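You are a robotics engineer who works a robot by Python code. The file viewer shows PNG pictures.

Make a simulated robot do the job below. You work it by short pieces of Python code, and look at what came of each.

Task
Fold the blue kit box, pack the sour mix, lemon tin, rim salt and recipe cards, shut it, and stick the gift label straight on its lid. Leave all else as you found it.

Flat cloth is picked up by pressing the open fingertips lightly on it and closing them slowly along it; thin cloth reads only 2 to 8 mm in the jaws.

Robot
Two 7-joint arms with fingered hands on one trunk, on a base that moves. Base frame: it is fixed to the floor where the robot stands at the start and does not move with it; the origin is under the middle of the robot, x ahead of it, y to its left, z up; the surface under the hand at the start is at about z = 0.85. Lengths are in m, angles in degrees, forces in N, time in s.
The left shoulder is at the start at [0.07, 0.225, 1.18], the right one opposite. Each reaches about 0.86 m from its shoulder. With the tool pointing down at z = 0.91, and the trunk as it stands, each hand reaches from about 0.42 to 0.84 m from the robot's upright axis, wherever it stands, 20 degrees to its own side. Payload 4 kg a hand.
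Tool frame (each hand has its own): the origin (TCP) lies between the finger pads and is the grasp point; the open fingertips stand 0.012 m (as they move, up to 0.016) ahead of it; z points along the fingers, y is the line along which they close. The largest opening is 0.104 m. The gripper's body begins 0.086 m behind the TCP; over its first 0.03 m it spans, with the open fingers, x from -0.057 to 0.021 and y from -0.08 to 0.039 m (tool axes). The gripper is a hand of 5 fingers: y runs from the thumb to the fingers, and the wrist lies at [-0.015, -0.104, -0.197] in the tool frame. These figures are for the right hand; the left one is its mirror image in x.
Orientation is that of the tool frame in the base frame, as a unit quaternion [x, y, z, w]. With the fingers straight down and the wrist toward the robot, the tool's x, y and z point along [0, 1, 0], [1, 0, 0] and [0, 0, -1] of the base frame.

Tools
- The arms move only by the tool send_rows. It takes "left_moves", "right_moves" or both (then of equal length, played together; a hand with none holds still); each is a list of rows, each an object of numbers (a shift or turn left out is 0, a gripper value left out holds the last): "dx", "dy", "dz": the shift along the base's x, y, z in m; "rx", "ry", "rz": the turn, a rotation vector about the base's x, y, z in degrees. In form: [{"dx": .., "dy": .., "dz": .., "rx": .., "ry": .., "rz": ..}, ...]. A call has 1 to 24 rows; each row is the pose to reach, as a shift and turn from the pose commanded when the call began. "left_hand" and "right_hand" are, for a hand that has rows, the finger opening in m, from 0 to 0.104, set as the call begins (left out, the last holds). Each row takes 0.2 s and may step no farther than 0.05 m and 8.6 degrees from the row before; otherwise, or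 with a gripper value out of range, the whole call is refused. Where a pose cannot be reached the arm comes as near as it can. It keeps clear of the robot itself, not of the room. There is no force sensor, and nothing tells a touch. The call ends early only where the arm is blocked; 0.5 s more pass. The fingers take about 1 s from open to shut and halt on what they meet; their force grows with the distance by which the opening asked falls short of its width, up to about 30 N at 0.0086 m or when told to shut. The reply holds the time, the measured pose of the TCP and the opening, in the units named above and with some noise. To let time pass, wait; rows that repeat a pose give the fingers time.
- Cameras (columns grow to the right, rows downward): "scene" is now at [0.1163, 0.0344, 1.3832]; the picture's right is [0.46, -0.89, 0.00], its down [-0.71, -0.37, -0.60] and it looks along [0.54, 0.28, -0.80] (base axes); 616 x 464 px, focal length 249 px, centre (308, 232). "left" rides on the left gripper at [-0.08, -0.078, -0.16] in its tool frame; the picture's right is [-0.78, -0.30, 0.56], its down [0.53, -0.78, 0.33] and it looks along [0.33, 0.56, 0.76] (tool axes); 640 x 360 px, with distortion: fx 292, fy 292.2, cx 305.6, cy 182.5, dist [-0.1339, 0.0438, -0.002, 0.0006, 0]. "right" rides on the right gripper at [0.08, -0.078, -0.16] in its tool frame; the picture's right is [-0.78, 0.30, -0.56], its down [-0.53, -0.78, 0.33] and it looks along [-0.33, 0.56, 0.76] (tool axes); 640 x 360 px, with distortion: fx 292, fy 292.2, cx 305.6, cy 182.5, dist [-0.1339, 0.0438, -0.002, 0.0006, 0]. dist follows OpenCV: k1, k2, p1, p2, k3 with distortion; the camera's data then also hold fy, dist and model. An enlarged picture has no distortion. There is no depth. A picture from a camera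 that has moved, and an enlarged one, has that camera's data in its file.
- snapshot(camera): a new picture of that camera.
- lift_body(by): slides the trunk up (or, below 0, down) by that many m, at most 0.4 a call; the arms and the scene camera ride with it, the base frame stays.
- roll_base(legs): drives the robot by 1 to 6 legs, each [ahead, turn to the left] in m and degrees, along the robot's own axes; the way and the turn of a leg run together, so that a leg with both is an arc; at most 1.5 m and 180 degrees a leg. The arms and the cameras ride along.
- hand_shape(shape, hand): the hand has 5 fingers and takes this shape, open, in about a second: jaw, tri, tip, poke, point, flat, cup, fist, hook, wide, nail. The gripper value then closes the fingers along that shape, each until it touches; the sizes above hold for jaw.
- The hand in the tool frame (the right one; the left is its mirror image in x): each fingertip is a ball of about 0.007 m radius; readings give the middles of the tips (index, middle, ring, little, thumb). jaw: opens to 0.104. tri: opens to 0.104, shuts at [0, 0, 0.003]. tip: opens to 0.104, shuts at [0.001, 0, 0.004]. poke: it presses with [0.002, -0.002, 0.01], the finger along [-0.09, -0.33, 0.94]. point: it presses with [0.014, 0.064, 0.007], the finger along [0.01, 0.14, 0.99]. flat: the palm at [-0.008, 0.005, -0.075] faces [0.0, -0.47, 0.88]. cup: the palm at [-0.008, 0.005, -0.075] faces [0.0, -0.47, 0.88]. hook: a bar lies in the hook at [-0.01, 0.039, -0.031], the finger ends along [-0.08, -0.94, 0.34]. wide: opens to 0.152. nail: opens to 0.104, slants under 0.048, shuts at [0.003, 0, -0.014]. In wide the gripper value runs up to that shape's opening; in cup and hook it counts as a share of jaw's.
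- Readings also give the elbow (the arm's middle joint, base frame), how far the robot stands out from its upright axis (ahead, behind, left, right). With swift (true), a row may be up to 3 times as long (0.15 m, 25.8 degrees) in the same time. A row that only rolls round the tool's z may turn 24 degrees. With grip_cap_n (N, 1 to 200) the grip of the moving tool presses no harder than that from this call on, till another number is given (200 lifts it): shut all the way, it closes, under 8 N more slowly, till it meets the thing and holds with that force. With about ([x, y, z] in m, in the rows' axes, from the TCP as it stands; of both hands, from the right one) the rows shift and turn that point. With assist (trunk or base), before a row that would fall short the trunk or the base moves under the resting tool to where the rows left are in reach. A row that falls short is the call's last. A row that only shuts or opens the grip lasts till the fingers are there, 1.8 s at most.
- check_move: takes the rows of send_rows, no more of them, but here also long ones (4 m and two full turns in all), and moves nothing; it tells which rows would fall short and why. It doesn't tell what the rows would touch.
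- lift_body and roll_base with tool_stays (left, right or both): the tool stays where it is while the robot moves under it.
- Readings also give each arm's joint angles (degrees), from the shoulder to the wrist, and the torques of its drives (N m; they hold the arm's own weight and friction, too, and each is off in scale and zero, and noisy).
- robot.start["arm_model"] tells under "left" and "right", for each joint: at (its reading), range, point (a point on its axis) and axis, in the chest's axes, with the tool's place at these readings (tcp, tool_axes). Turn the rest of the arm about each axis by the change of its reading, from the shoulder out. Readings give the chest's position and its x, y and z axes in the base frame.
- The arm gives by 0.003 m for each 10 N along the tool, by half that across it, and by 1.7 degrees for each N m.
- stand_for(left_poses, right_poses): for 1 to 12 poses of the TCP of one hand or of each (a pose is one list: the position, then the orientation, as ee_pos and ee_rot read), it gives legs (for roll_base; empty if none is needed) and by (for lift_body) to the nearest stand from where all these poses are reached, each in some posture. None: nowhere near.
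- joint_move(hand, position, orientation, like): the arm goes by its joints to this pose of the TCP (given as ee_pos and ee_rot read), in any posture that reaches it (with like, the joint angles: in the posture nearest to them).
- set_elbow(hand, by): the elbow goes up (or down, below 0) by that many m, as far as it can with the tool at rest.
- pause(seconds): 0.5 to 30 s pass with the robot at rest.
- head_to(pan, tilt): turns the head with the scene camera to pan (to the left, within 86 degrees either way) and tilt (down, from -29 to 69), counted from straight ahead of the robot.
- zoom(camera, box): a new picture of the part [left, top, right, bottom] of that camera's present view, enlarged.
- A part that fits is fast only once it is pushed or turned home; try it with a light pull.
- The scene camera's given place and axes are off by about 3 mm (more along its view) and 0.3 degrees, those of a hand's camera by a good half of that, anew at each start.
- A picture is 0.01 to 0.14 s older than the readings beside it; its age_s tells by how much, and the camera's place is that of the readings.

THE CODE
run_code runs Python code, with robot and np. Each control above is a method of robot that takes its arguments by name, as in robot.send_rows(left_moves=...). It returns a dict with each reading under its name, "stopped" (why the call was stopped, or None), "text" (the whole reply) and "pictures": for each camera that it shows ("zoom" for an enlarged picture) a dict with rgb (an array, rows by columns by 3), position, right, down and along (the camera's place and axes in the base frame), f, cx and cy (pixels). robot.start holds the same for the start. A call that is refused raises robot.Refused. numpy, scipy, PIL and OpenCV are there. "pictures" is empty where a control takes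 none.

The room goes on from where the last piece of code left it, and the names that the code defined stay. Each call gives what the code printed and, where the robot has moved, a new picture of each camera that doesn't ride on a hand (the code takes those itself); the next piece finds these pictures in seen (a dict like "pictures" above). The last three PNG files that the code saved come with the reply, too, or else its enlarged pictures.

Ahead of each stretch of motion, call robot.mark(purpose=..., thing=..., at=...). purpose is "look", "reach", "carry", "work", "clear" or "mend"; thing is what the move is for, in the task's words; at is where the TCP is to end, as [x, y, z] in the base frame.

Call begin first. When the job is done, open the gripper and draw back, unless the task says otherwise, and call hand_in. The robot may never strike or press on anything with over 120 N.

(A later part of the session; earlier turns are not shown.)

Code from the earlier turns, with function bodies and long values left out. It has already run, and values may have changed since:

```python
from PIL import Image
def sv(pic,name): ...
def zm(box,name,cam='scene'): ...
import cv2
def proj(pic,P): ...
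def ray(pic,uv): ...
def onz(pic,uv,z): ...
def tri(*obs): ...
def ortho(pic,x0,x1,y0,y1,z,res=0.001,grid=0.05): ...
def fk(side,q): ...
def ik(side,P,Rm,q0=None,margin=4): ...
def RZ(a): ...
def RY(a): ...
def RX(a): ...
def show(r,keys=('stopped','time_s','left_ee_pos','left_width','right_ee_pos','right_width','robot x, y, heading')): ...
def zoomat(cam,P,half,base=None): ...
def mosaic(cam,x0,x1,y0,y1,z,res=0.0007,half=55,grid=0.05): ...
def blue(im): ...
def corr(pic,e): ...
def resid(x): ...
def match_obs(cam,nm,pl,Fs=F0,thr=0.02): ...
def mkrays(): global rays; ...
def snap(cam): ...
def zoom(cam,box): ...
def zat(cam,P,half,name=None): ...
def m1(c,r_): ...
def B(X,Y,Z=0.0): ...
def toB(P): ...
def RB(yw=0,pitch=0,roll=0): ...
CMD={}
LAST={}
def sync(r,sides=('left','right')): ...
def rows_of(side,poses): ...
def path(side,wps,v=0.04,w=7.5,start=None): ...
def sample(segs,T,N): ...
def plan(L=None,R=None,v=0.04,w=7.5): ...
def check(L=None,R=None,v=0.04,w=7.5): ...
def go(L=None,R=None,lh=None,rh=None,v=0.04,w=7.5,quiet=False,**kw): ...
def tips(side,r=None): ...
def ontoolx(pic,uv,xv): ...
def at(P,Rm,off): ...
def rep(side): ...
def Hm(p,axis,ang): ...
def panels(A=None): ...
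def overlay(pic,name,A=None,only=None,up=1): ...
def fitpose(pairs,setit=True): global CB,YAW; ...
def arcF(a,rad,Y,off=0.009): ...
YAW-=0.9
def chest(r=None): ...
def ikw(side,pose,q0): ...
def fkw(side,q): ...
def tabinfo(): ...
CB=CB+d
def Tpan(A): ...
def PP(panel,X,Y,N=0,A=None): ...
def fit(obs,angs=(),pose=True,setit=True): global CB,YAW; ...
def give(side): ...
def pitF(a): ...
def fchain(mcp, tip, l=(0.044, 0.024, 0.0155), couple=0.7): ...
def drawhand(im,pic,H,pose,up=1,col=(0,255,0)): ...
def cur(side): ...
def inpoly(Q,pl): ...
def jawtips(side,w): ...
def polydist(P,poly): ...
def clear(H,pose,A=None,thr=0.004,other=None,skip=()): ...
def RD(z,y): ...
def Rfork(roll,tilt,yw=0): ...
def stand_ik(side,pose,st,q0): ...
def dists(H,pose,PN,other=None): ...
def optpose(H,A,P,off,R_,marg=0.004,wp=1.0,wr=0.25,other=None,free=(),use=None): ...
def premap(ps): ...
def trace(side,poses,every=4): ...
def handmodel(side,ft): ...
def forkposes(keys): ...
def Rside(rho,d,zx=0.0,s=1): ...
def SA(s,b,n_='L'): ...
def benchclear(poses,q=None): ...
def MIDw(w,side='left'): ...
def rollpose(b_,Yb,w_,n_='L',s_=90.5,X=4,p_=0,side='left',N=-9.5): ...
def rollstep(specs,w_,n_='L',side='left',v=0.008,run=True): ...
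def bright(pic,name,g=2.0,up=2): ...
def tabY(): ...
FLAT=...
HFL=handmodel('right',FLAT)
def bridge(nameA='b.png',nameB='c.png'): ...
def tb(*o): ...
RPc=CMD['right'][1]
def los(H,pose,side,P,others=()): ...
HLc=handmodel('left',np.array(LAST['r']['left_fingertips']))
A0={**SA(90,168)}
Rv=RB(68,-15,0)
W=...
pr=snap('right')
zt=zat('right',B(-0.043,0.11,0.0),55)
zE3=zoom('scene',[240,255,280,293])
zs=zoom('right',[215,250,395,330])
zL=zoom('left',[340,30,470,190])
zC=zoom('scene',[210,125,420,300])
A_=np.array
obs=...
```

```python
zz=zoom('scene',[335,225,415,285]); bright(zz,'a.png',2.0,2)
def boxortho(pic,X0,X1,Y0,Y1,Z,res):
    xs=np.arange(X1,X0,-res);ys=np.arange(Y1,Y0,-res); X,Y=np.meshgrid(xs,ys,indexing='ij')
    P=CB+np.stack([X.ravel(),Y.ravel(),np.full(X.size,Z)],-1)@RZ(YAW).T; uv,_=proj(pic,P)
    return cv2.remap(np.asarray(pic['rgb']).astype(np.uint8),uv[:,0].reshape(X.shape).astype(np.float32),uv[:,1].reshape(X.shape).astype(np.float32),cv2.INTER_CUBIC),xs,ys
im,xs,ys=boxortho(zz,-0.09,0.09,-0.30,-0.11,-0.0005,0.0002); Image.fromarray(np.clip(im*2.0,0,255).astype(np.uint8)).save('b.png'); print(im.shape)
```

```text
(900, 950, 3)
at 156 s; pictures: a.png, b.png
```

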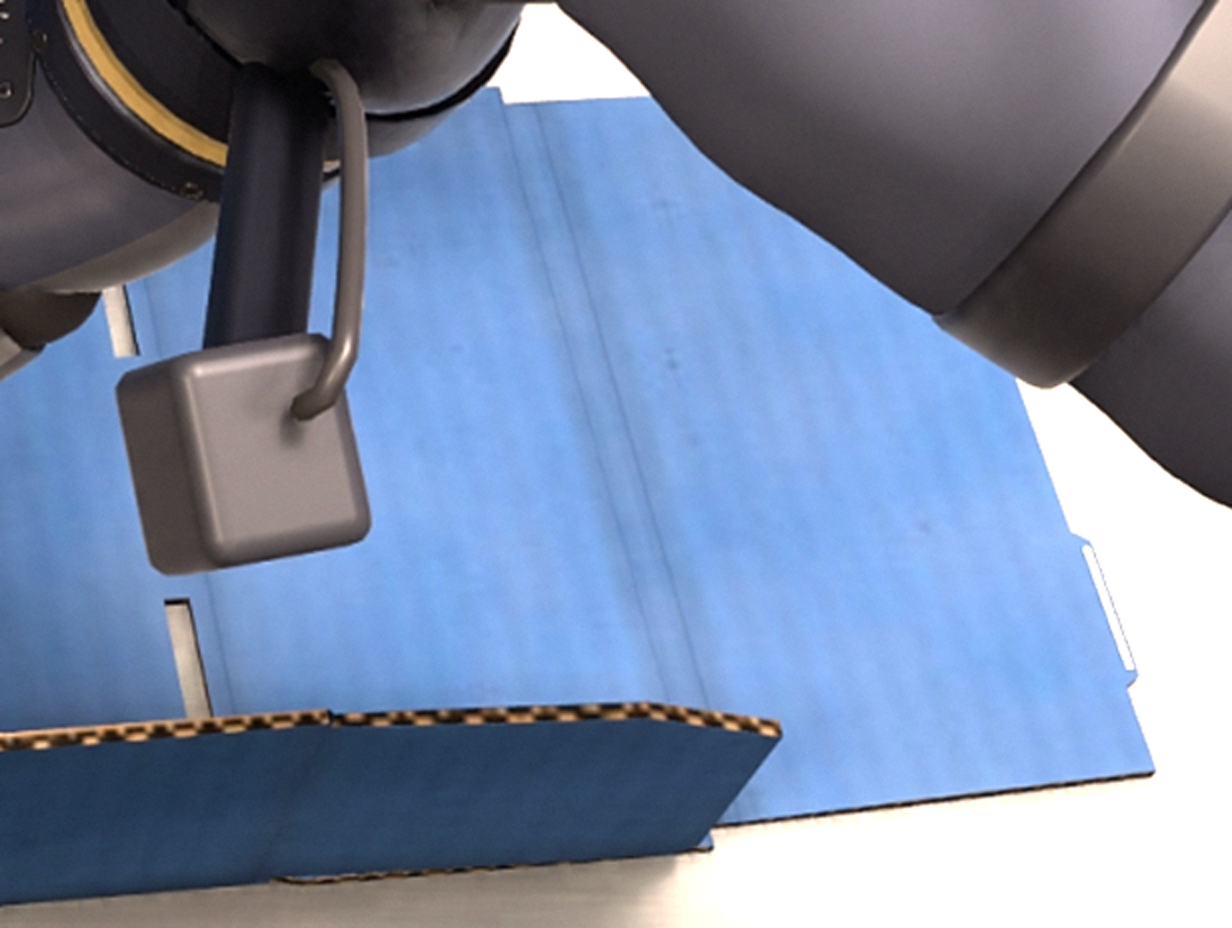

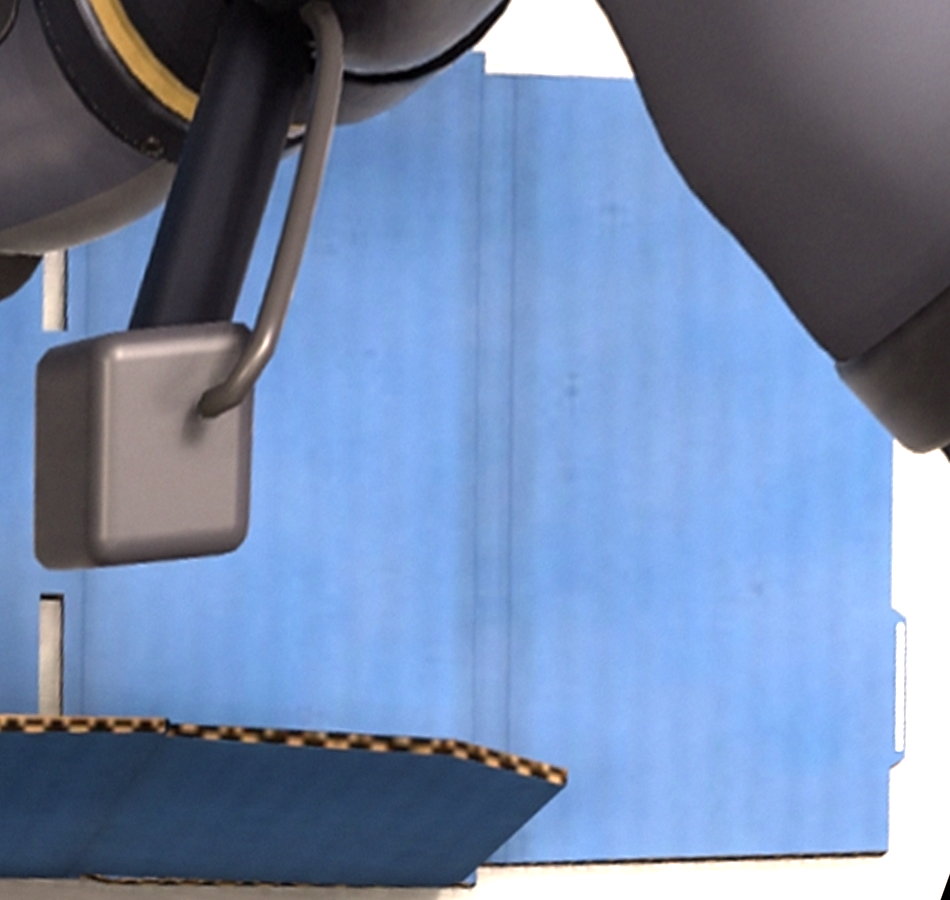

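```python
pR=at(B(0.019,0.014,-0.005),RB(68,-15,0),FLAT[1])
robot.mark(purpose='work',thing='left side wall of the blue kit box',at=B(0.015,0.1265,0.021).tolist())
r=go(R=[pR],v=0.015); give('right')
r=go(L=[(B(0.015,0.1265,0.021),RB(-90,0))],lh=0.0,v=0.003)
rep('left'); give('left')
zt2=zat('right',B(-0.043,0.119,0.0),55); bright(zt2,'a.png',2.2,2)
zE4=zoom('scene',[240,255,280,293]); bright(zE4,'c.png',2.2,1)
```

```text
right N 2 box [-29.1 -81.7   9.3] err [2.2 0.8 6.5] 2.4deg w 0.0961 q [41.6, 24.9, -61.2, 95.4, 56.0, -73.4, -22.0]
right give tool mm [-2.1 -0.8 -6.5] rot tool deg [-2.38 -0.47  0.15] box mm [2.3 0.  6.5]
left N 3 box [ 17.5 127.3  22. ] err [2.1 1.6 1. ] 0.3deg w 0.05 q [20.1, 31.9, -23.2, 97.3, 67.6, -81.4, -55.1]
left tips box [[11.4, 96.2, 17.7], [18.0, 160.1, 18.8]] tool [[-0.006, 0.0311, 0.0042], [0.0003, -0.0328, 0.0033]] tq [11.14, 4.52, 4.49, 5.67, 0.7, 0.42, -0.08]
left give tool mm [ 2.5 -0.8 -1. ] rot tool deg [0.21 0.15 0.21] box mm [2.5 0.8 1. ]
at 159 s; pictures: scene, a.png, c.png
```

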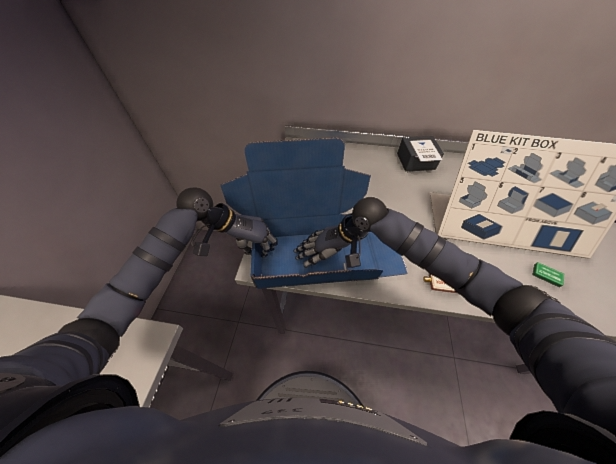

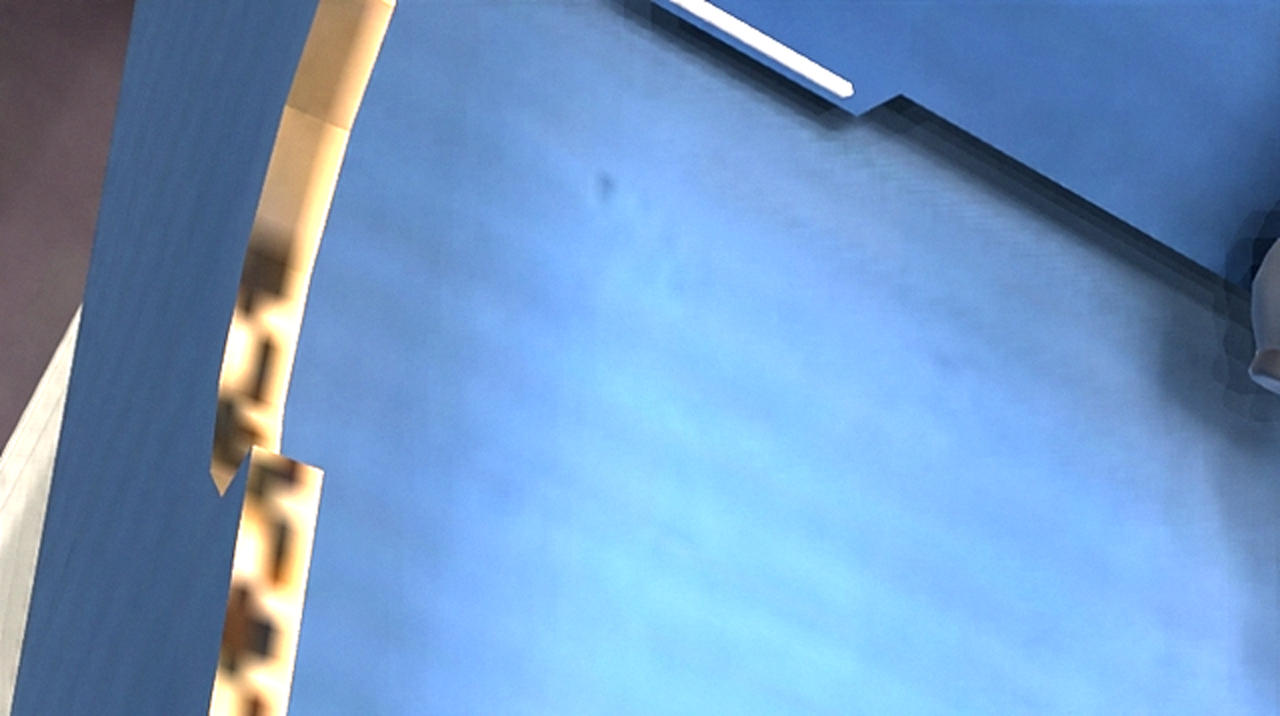

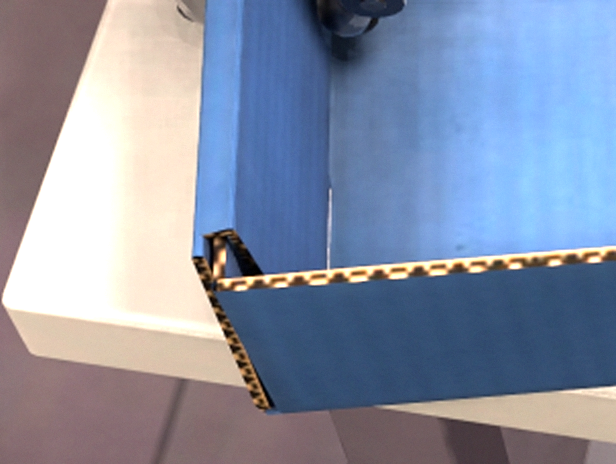

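```python
r=robot.snapshot(camera='right'); print(list(r.keys()))
LAST['r']=r if 'left_fingertips' in r else LAST['r']
rep('left'); print(LAST['r']['left_width'])
pr=snap('right'); bright(pr,'b.png',2,2)
zt2=zoom('right',[225,0,335,62]); bright(zt2,'a.png',2.2,2)
zE4=zoom('scene',[245,258,275,281]); bright(zE4,'c.png',2.2,1)
```

```text
['stopped', 'text', 'taken', 'pictures']
left tips box [[11.4, 96.2, 17.7], [18.0, 160.1, 18.8]] tool [[-0.006, 0.0311, 0.0042], [0.0003, -0.0328, 0.0033]] tq [11.14, 4.52, 4.49, 5.67, 0.7, 0.42, -0.08]
0.05
at 159 s; pictures: b.png, a.png, c.png
```

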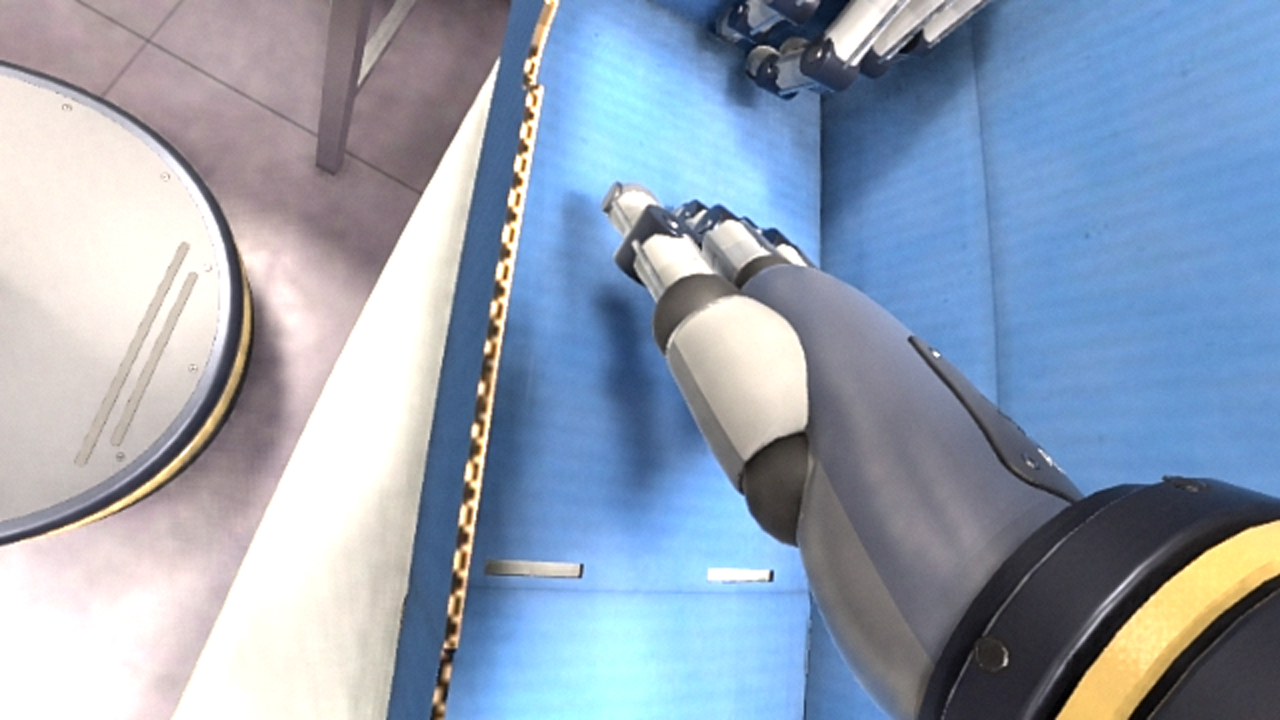

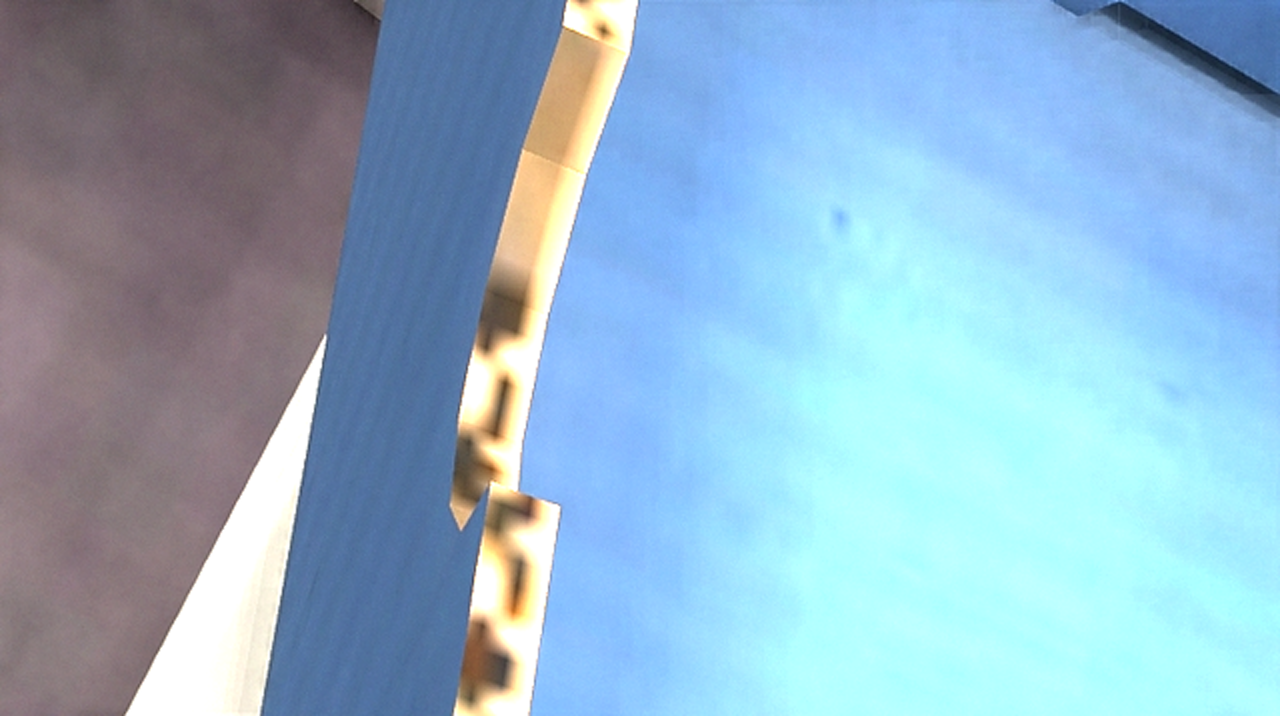

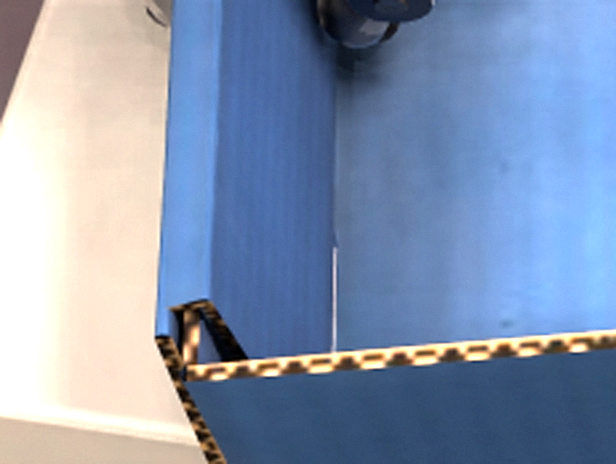

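```python
Rp=RB(70,-12,0)
W=[at(B(0.017,0.020,0.017),RB(68,-15,0),FLAT[1]),at(B(0.012,0.066,0.016),Rp,FLAT[1]),at(B(0.012,0.070,-0.003),Rp,FLAT[1])]
HLc=handmodel('left',np.array(LAST['r']['left_fingertips']))
for p in W: print(clear(HFL,p,SA(90,172),0.008,(HLc,CMD['left'])))
robot.mark(purpose='reach',thing='left inner panel of the blue kit box',at=W[-1][0].tolist())
r=go(R=W,v=0.02); give('right'); rep('left'); print(r['left_fingertips'],r['left_width']); print(np.round([toB(p)*1000 for p in tips('left')],1))
pr=snap('right'); bright(pr,'b.png',2,2)
zt2=zat('right',B(-0.043,0.115,0.0),50); bright(zt2,'a.png',2.2,2)
```

```text
base:m3=8
table:m3=-8 base:r3=-6 base:m3=-6 base:i3=-5 table:r3=-2 table:i3=-1 base:m2=5 base:i2=7
right N 5 box [-34.3 -27.6   5.3] err [0.8 0.3 6.1] 1.7deg w 0.0961 q [41.7, 19.6, -64.0, 93.7, 54.1, -71.2, -20.1]
right give tool mm [-0.8 -0.9 -6.1] rot tool deg [-1.67 -0.14  0.02] box mm [0.8 0.1 6.1]
left tips box [[15.1, 115.7, 18.5], [17.7, 134.1, 20.4]] tool [[-0.002, 0.0128, 0.0026], [0.0006, -0.0056, 0.0008]] tq [11.8, 2.61, 4.03, 7.65, 1.83, 0.6, 0.14]
[[-0.002, 0.0128, 0.0026], [0.0113, 0.0148, 0.0005], [0.0283, 0.0143, -0.0007], [0.0425, 0.0145, -0.0131], [0.0006, -0.0056, 0.0008]] 0.0126
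[[ 15.1 115.7  18.5]
 [ 28.4 113.7  20.7]
 [ 45.4 114.1  21.9]
 [ 59.5 113.8  34.3]
 [ 17.7 134.1  20.4]]
at 160 s; pictures: scene, b.png, a.png
```

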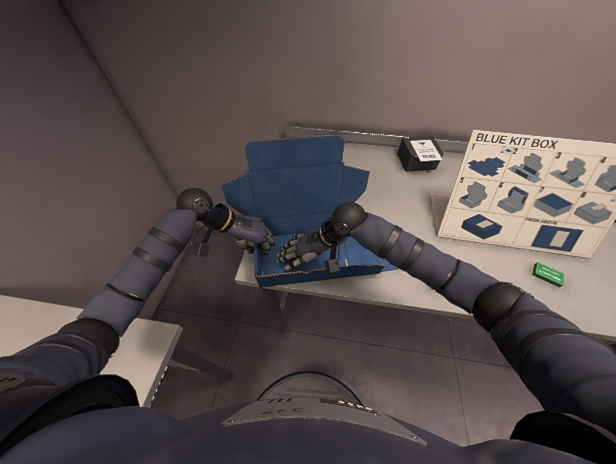

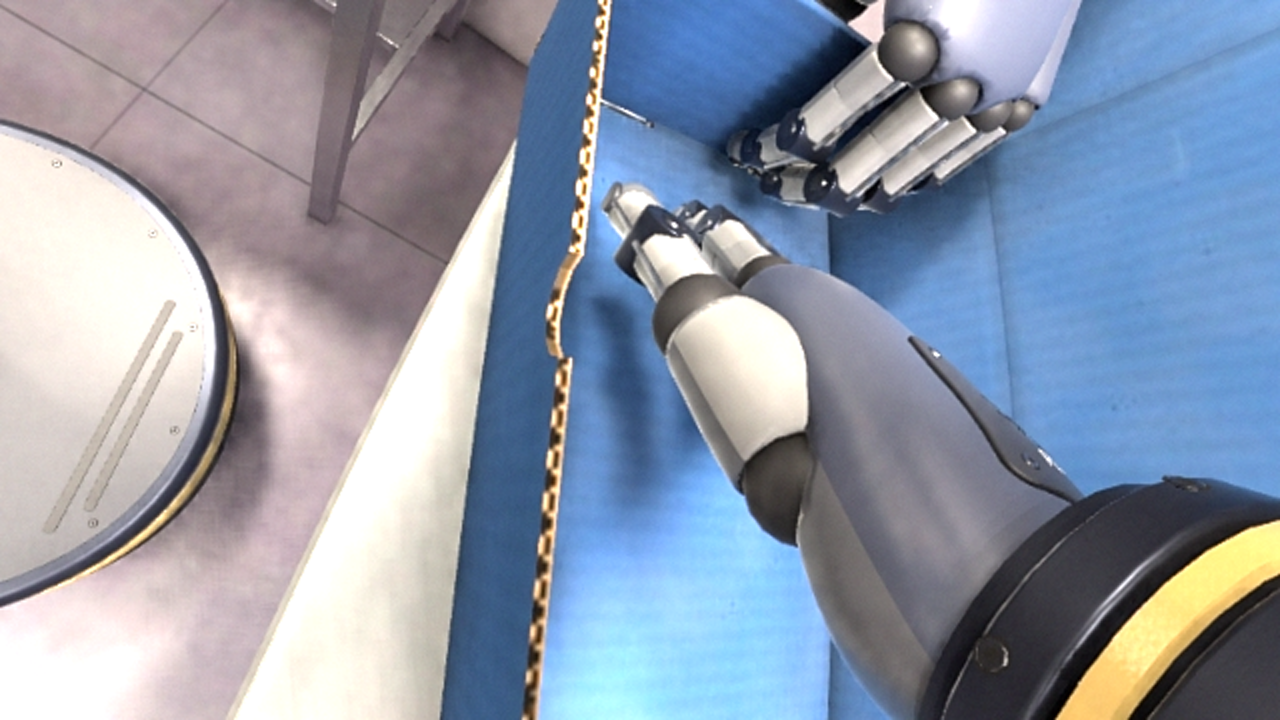

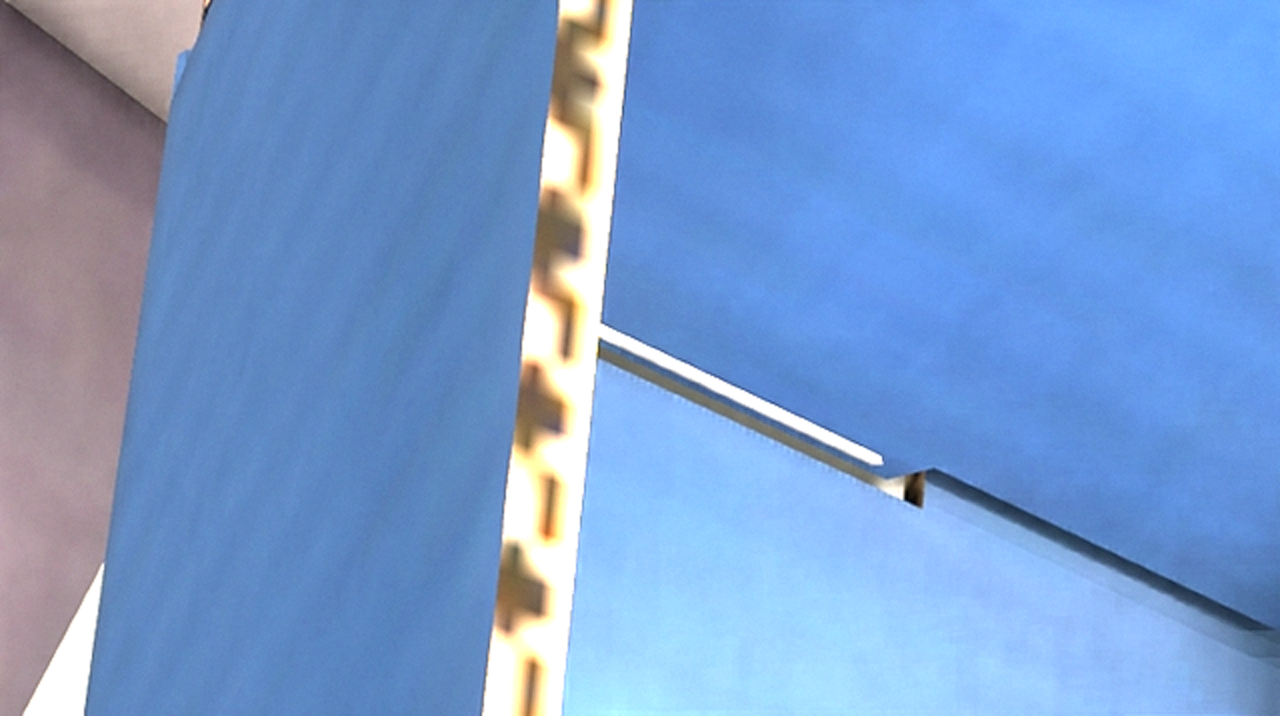

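```python
pr=snap('right'); zq=zoom('right',[308,48,344,72]); bright(zq,'a.png',2.2,2)
zs=zoom('right',[215,300,420,360]); bright(zs,'b.png',1.8,1)
zC=zoom('scene',[210,125,420,300]); overlay(zC,'c.png')
z1=zoom('scene',[396,258,414,280]); print(zq['f'],z1['f'])
```

```text
4017.7 3981.5
at 160 s; pictures: a.png, b.png, c.png
```

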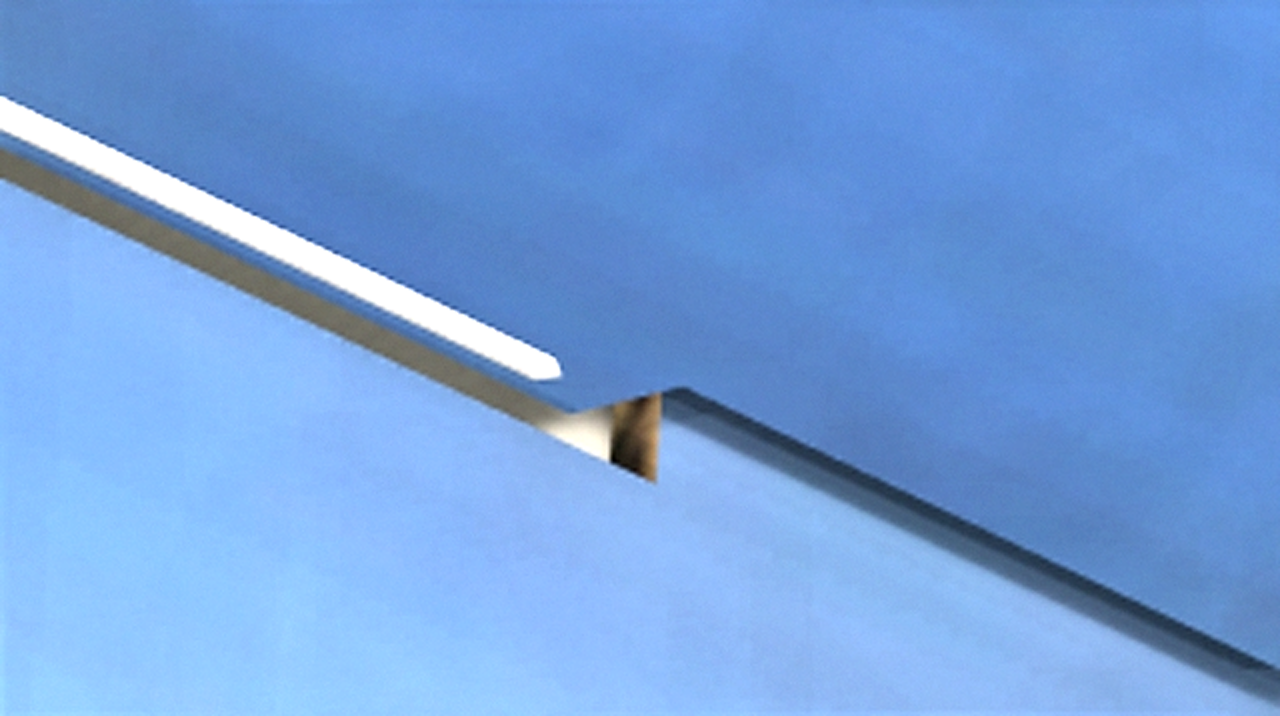

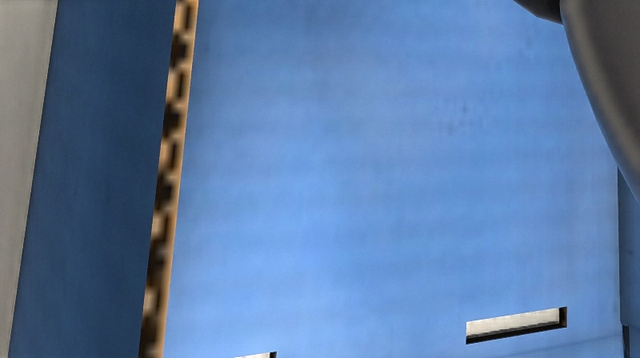

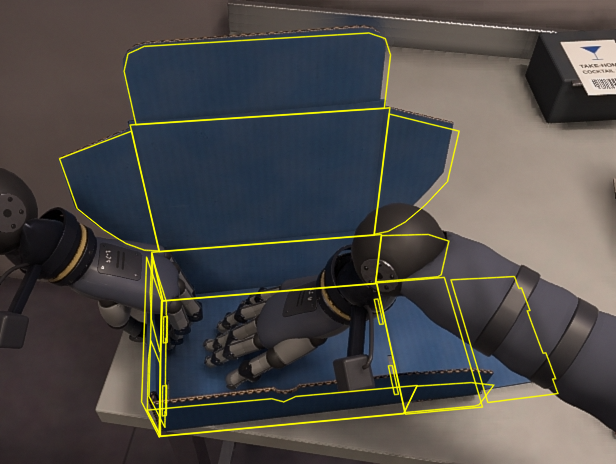

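```python
obs=[(zq,A_([328,241.]),'base',(-26.3,116.3)),(zs,A_([467,321.]),'base',(26.3,-116.3)),(zs,A_([567,307.]),'base',(60.3,-116.3)),(zs,A_([566,327.]),'base',(60.3,-121.3)),(zs,A_([466,343.]),'base',(26.3,-121.3)),(zs,A_([276,352.]),'base',(-26.3,-116.3))]
fit(obs)
c0=onz(zq,(328,241),0.851); print('slot corner',np.round(toB(c0)*1000,1))
def onX(pic,uv,X):
    o,d=ray(pic,uv); ob=toB(o); db=RZ(-YAW)@d; return ob+db*(X-ob[0])/db[0]
cb=toB(c0)
for nm,uv,dx in [('slot corner',(328,241),0),('slot wall bottom',(305,231),0),('tab tip',(286,206),-5.0),('shoulder',(341,193),-2.6),('bead end',(281,187),-5.4)]:
    print(nm,[np.round((onX(zq,uv,cb[0]+(dx+e)/1000)-cb)*1000,1).tolist() for e in(-0.5,0,0.5)])
print(np.round(toB(zq['position'])*1000))
im,xs,ys=boxortho(zz,-0.075,-0.015,-0.30,-0.11,-0.0005,0.0002)
print(np.round([toB(p)*1000 for p in tips('left')],1)); print(np.round([toB(p)*1000 for p in tips('right')],1)); tabinfo()
```

```text
pose [ 0.2493  0.3755 21.3012] {} res [-0.3  1.  -0.2 -0.1 -0.1 -0.5  0.3  0.1 -0.1  0.4 -0.1 -0.6]
slot corner [-26.  117.5  -1. ]
slot corner [[-0.5, -0.7, 0.8], [-0.0, 0.0, 0.0], [0.5, 0.7, -0.8]]
slot wall bottom [[-0.5, 1.7, -1.9], [-0.0, 2.4, -2.7], [0.5, 3.2, -3.6]]
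tab tip [[-5.5, -2.7, 4.1], [-5.0, -1.9, 3.2], [-4.5, -1.1, 2.4]]
shoulder [[-3.1, -2.0, 6.1], [-2.6, -1.2, 5.3], [-2.1, -0.5, 4.5]]
bead end [[-5.9, -1.5, 4.0], [-5.4, -0.8, 3.2], [-4.9, 0.0, 2.3]]
[-133.  -40.  175.]
[[  8.8 116.4  18.5]
 [ 22.  114.   20.7]
 [ 39.  113.9  21.9]
 [ 53.2 113.2  34.3]
 [ 12.  134.7  20.4]]
[[-20.   71.1  12.4]
 [  4.9  73.7   6.4]
 [ 21.7  55.6  11.6]
 [ 36.4  28.6  26.3]
 [-58.9  50.2  40.3]]
table corner [-51. 192.  -2.] front pt [-152. -150.   -2.] left pt [117. 144.  -2.]
at 160 s; pictures: none, as the robot has not moved
```

```python
for nm,a,b,z in [('tip',(231,124),(387,195),0.858),('shoulder',(226,101),(406,187),0.861),('bead',(240,120),(385,187),0.859)]:
    print(nm,np.round(np.linalg.norm(onz(zt,a,z)-onz(zt,b,z))*1000,1))
zE5=zat('scene',B(-0.035,0.119,0.0),9); bright(zE5,'a.png',2.4,2); print(zE5['f'],np.round(toB(zE5['position'])*1000))
zE6=zat('scene',B(-0.080,0.122,0.078),9); bright(zE6,'b.png',2.4,1)
zD6=zat('left',B(-0.080,0.122,0.078),40); bright(zD6,'c.png',2.4,1)
```

```text
tip 27.8
shoulder 31.8
bead 25.8
3981.5 [-365.   32.  622.]
at 160 s; pictures: a.png, b.png, c.png
```

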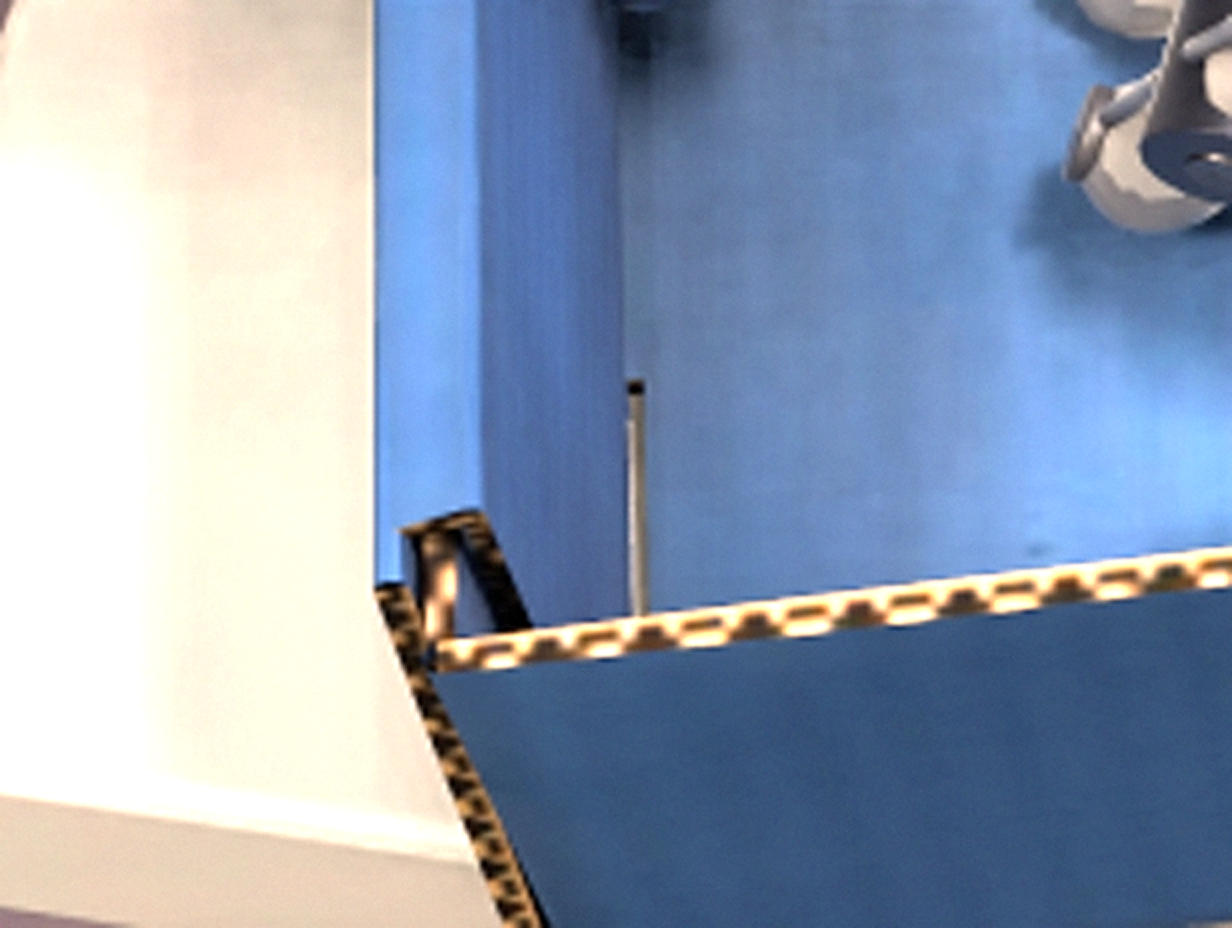

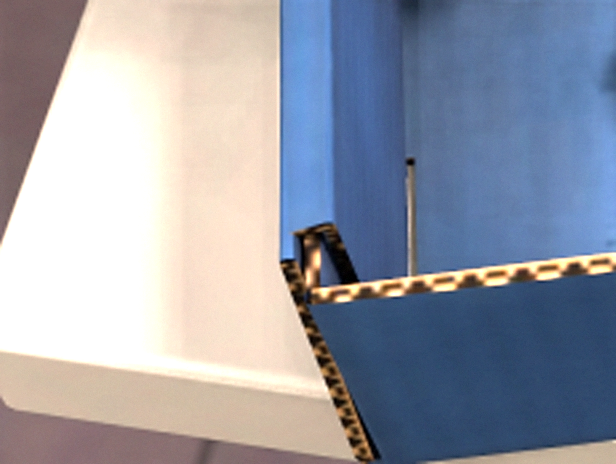

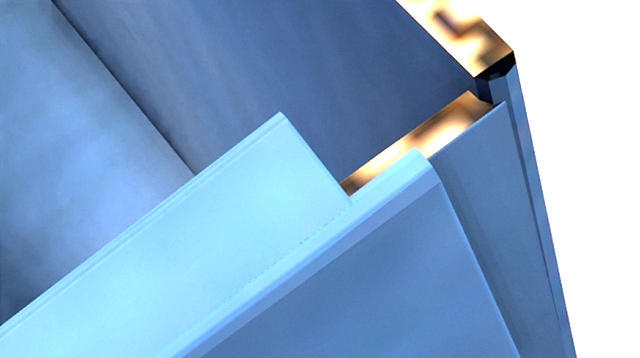

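```python
RL=RB(-90,0)
p0=CMD['left'][0]
robot.mark(purpose='reach',thing='bridge of the left side wall',at=B(-0.003,0.1495,0.104).tolist())
r=go(L=[(p0,CMD['left'][1])],lh=0.045)
zt3=zat('right',B(-0.040,0.112,0.0),40); bright(zt3,'a.png',2.2,1); rep('left')
```

```text
left N 1 box [ 10.  127.1  21.7] err [0.9 0.3 0.7] 0.3deg w 0.045 q [20.1, 31.9, -23.2, 97.3, 67.6, -81.4, -55.2]
left tips box [[4.1, 97.6, 16.9], [10.8, 157.3, 18.8]] tool [[-0.005, 0.0297, 0.0047], [-0.0002, -0.0302, 0.003]] tq [11.24, 4.1, 4.26, 5.71, 0.74, 0.49, -0.01]
at 163 s; pictures: scene, a.png
```

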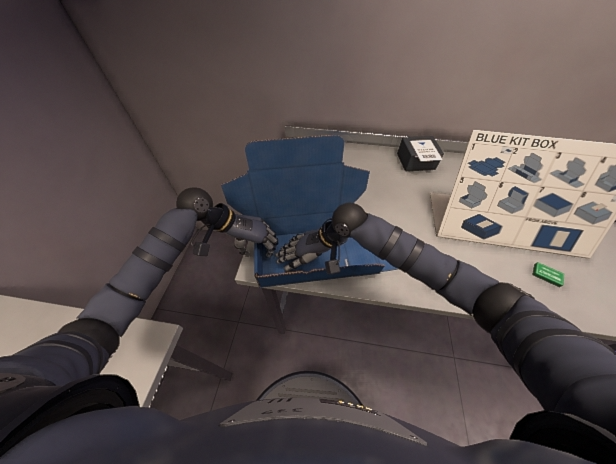

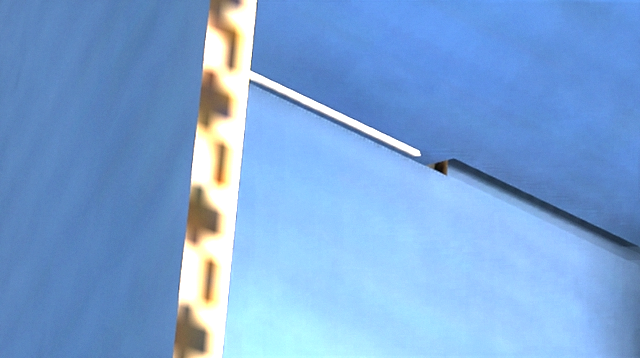

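```python
zq0=zoom('right',[308,48,344,72]); bright(zq0,'a.png',2.2,1)
ft=np.array(LAST['r']['left_fingertips']); print(ft)
OFFL=(ft[0]+ft[1])/2
W=[(B(0.008,0.131,0.100),RL),at(B(0.002,0.1215,0.0945),RL,OFFL)]
print(np.round(toB(W[1][0])*1000,1))
r=go(L=W,v=0.03)
print(np.round([toB(p)*1000 for p in tips('left')],1))
zE6=zat('scene',B(-0.040,0.122,0.078),24); bright(zE6,'b.png',2.4,1)
zD6=zat('left',B(-0.040,0.122,0.078),80); bright(zD6,'c.png',2.4,1)
```

```text
[[-0.005   0.0297  0.0047]
 [ 0.0106  0.0303  0.0037]
 [ 0.0276  0.0305  0.    ]
 [ 0.0425  0.0321 -0.013 ]
 [-0.0002 -0.0302  0.003 ]]
[ -0.8 151.5  98.7]
left N 4 box [ -0.7 152.5  99.7] err [-0.3  0.9  1. ] 0.0deg w 0.045 q [21.8, 37.6, -18.2, 107.9, 73.2, -88.4, -45.8]
[[ -5.7 122.7  95. ]
 [  9.9 122.2  96. ]
 [ 26.9 122.   99.7]
 [ 41.8 120.4 112.7]
 [ -0.9 182.7  96.7]]
at 164 s; pictures: scene, a.png, b.png, c.png
```

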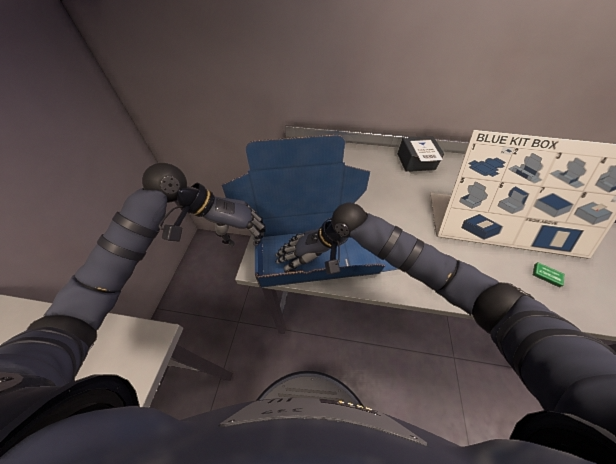

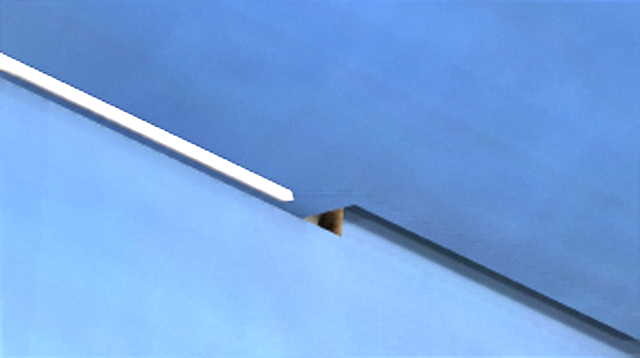

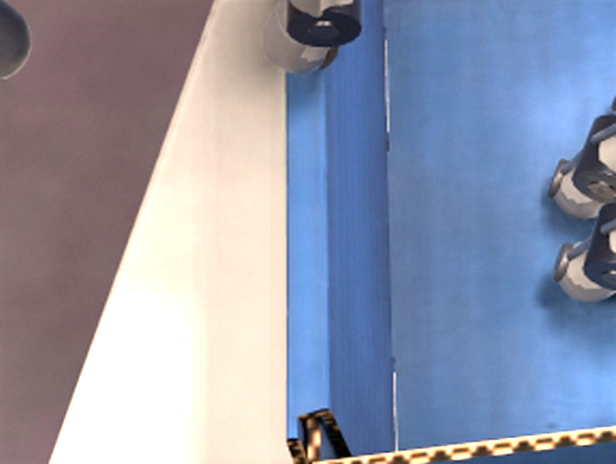

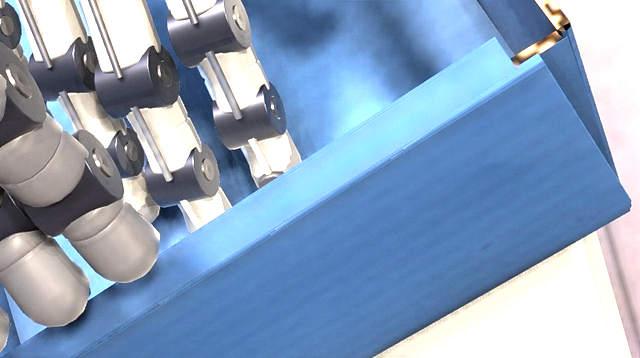

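```python
print('tip',tb((zE6,(300,38)),(zD6,(118,243))),'inner',tb((zE6,(326,409)),(zD6,(497,38))),'outer',tb((zE6,(298,416)),(zD6,(513,64))))
robot.mark(purpose='work',thing='bridge of the left side wall',at=B(-0.001,0.150,0.083).tolist())
r=go(L=[at(B(0.002,0.1205,0.079),RL,OFFL)],v=0.008); give('left')
print(np.round([toB(p)*1000 for p in tips('left')],1)); print(r['left_joint torques'])
zq1=zoom('right',[308,48,344,72]); bright(zq1,'a.png',2.2,1)
zE7=zat('scene',B(-0.040,0.122,0.078),24); bright(zE7,'b.png',2.4,1)
zD7=zat('left',B(-0.040,0.122,0.078),80); bright(zD7,'c.png',2.4,1)
```

```text
tip [ -5.4 120.6  94.4] inner [-80.1 118.8  79.6] outer [-80.  124.2  78.1]
left N 2 box [  0.4 150.   90. ] err [ 1.3 -0.1  6.8] 0.8deg w 0.0451 q [20.3, 36.4, -17.5, 107.0, 72.2, -87.2, -47.7]
left give tool mm [ 1.2  0.5 -6.8] rot tool deg [-0.67  0.46  0.1 ] box mm [ 1.2 -0.5  6.8]
[[ -5.2 121.2  85.2]
 [ 10.7 121.6  87.5]
 [ 27.9 119.4  90.6]
 [ 42.7 118.  103.7]
 [  0.2 180.2  86.6]]
[5.23, 5.33, 1.68, 2.26, -0.74, -0.44, -0.22]
at 165 s; pictures: scene, a.png, b.png, c.png
```

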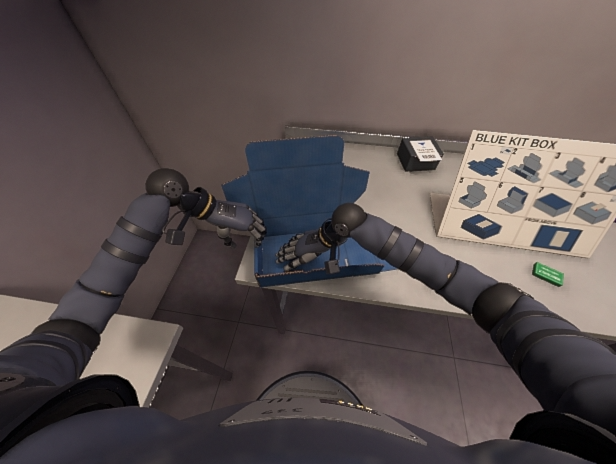

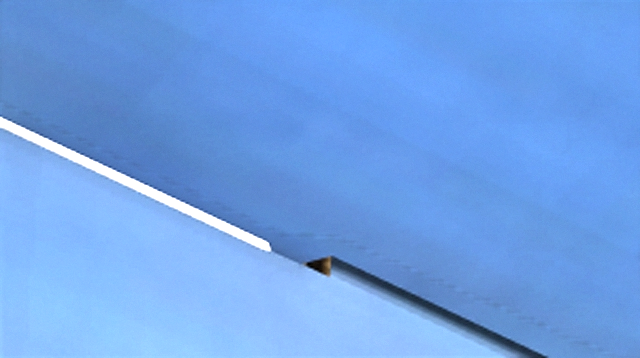

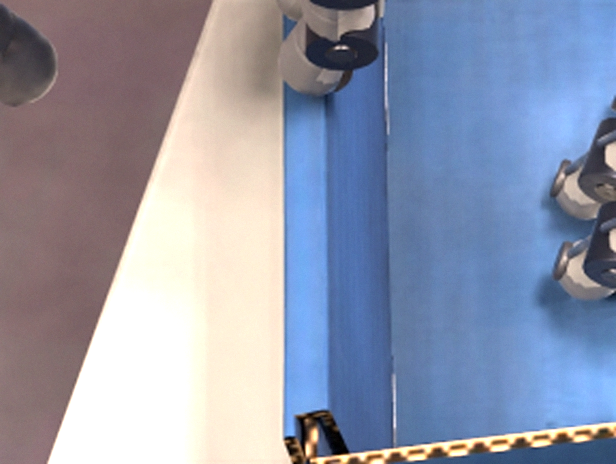

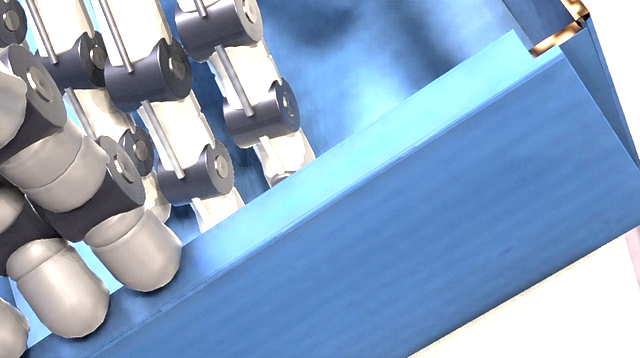

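```python
r=go(L=[at(B(0.002,0.1190,0.0725),RL,OFFL)],v=0.008); give('left')
print(np.round([toB(p)*1000 for p in tips('left')],1)); print(r['left_joint torques'])
zq2=zoom('right',[308,48,344,72]); bright(zq2,'a.png',2.2,1)
robot.mark(purpose='clear',thing='bridge of the left side wall',at=B(-0.001,0.150,0.102).tolist())
r=go(L=[at(B(0.002,0.1205,0.098),RL,OFFL)],v=0.015)
zq3=zoom('right',[308,48,344,72]); bright(zq3,'b.png',2.2,1)
zC=zoom('scene',[210,125,420,300]); overlay(zC,'c.png')
```

```text
left N 1 box [ -0.  147.6  88. ] err [ 1.2 -1.1 11.3] 1.5deg w 0.0438 q [20.0, 36.2, -17.4, 106.7, 72.4, -86.5, -48.3]
left give tool mm [  0.8   1.4 -11.3] rot tool deg [-1.32  0.8   0.1 ] box mm [ 0.8 -1.4 11.3]
[[-5.800e+00  1.206e+02  8.410e+01]
 [ 1.080e+01  1.205e+02  8.580e+01]
 [ 2.750e+01  1.170e+02  8.910e+01]
 [ 4.220e+01  1.157e+02  1.023e+02]
 [-1.000e-01  1.777e+02  8.430e+01]]
[1.05, 6.22, -1.0, -0.56, -2.03, -1.12, -0.17]
left N 2 box [  1.3 151.2 103. ] err [1.7 1.4 0.8] 0.2deg w 0.0465 q [22.0, 36.9, -17.6, 107.9, 72.9, -89.0, -45.8]
at 167 s; pictures: scene, a.png, b.png, c.png
```

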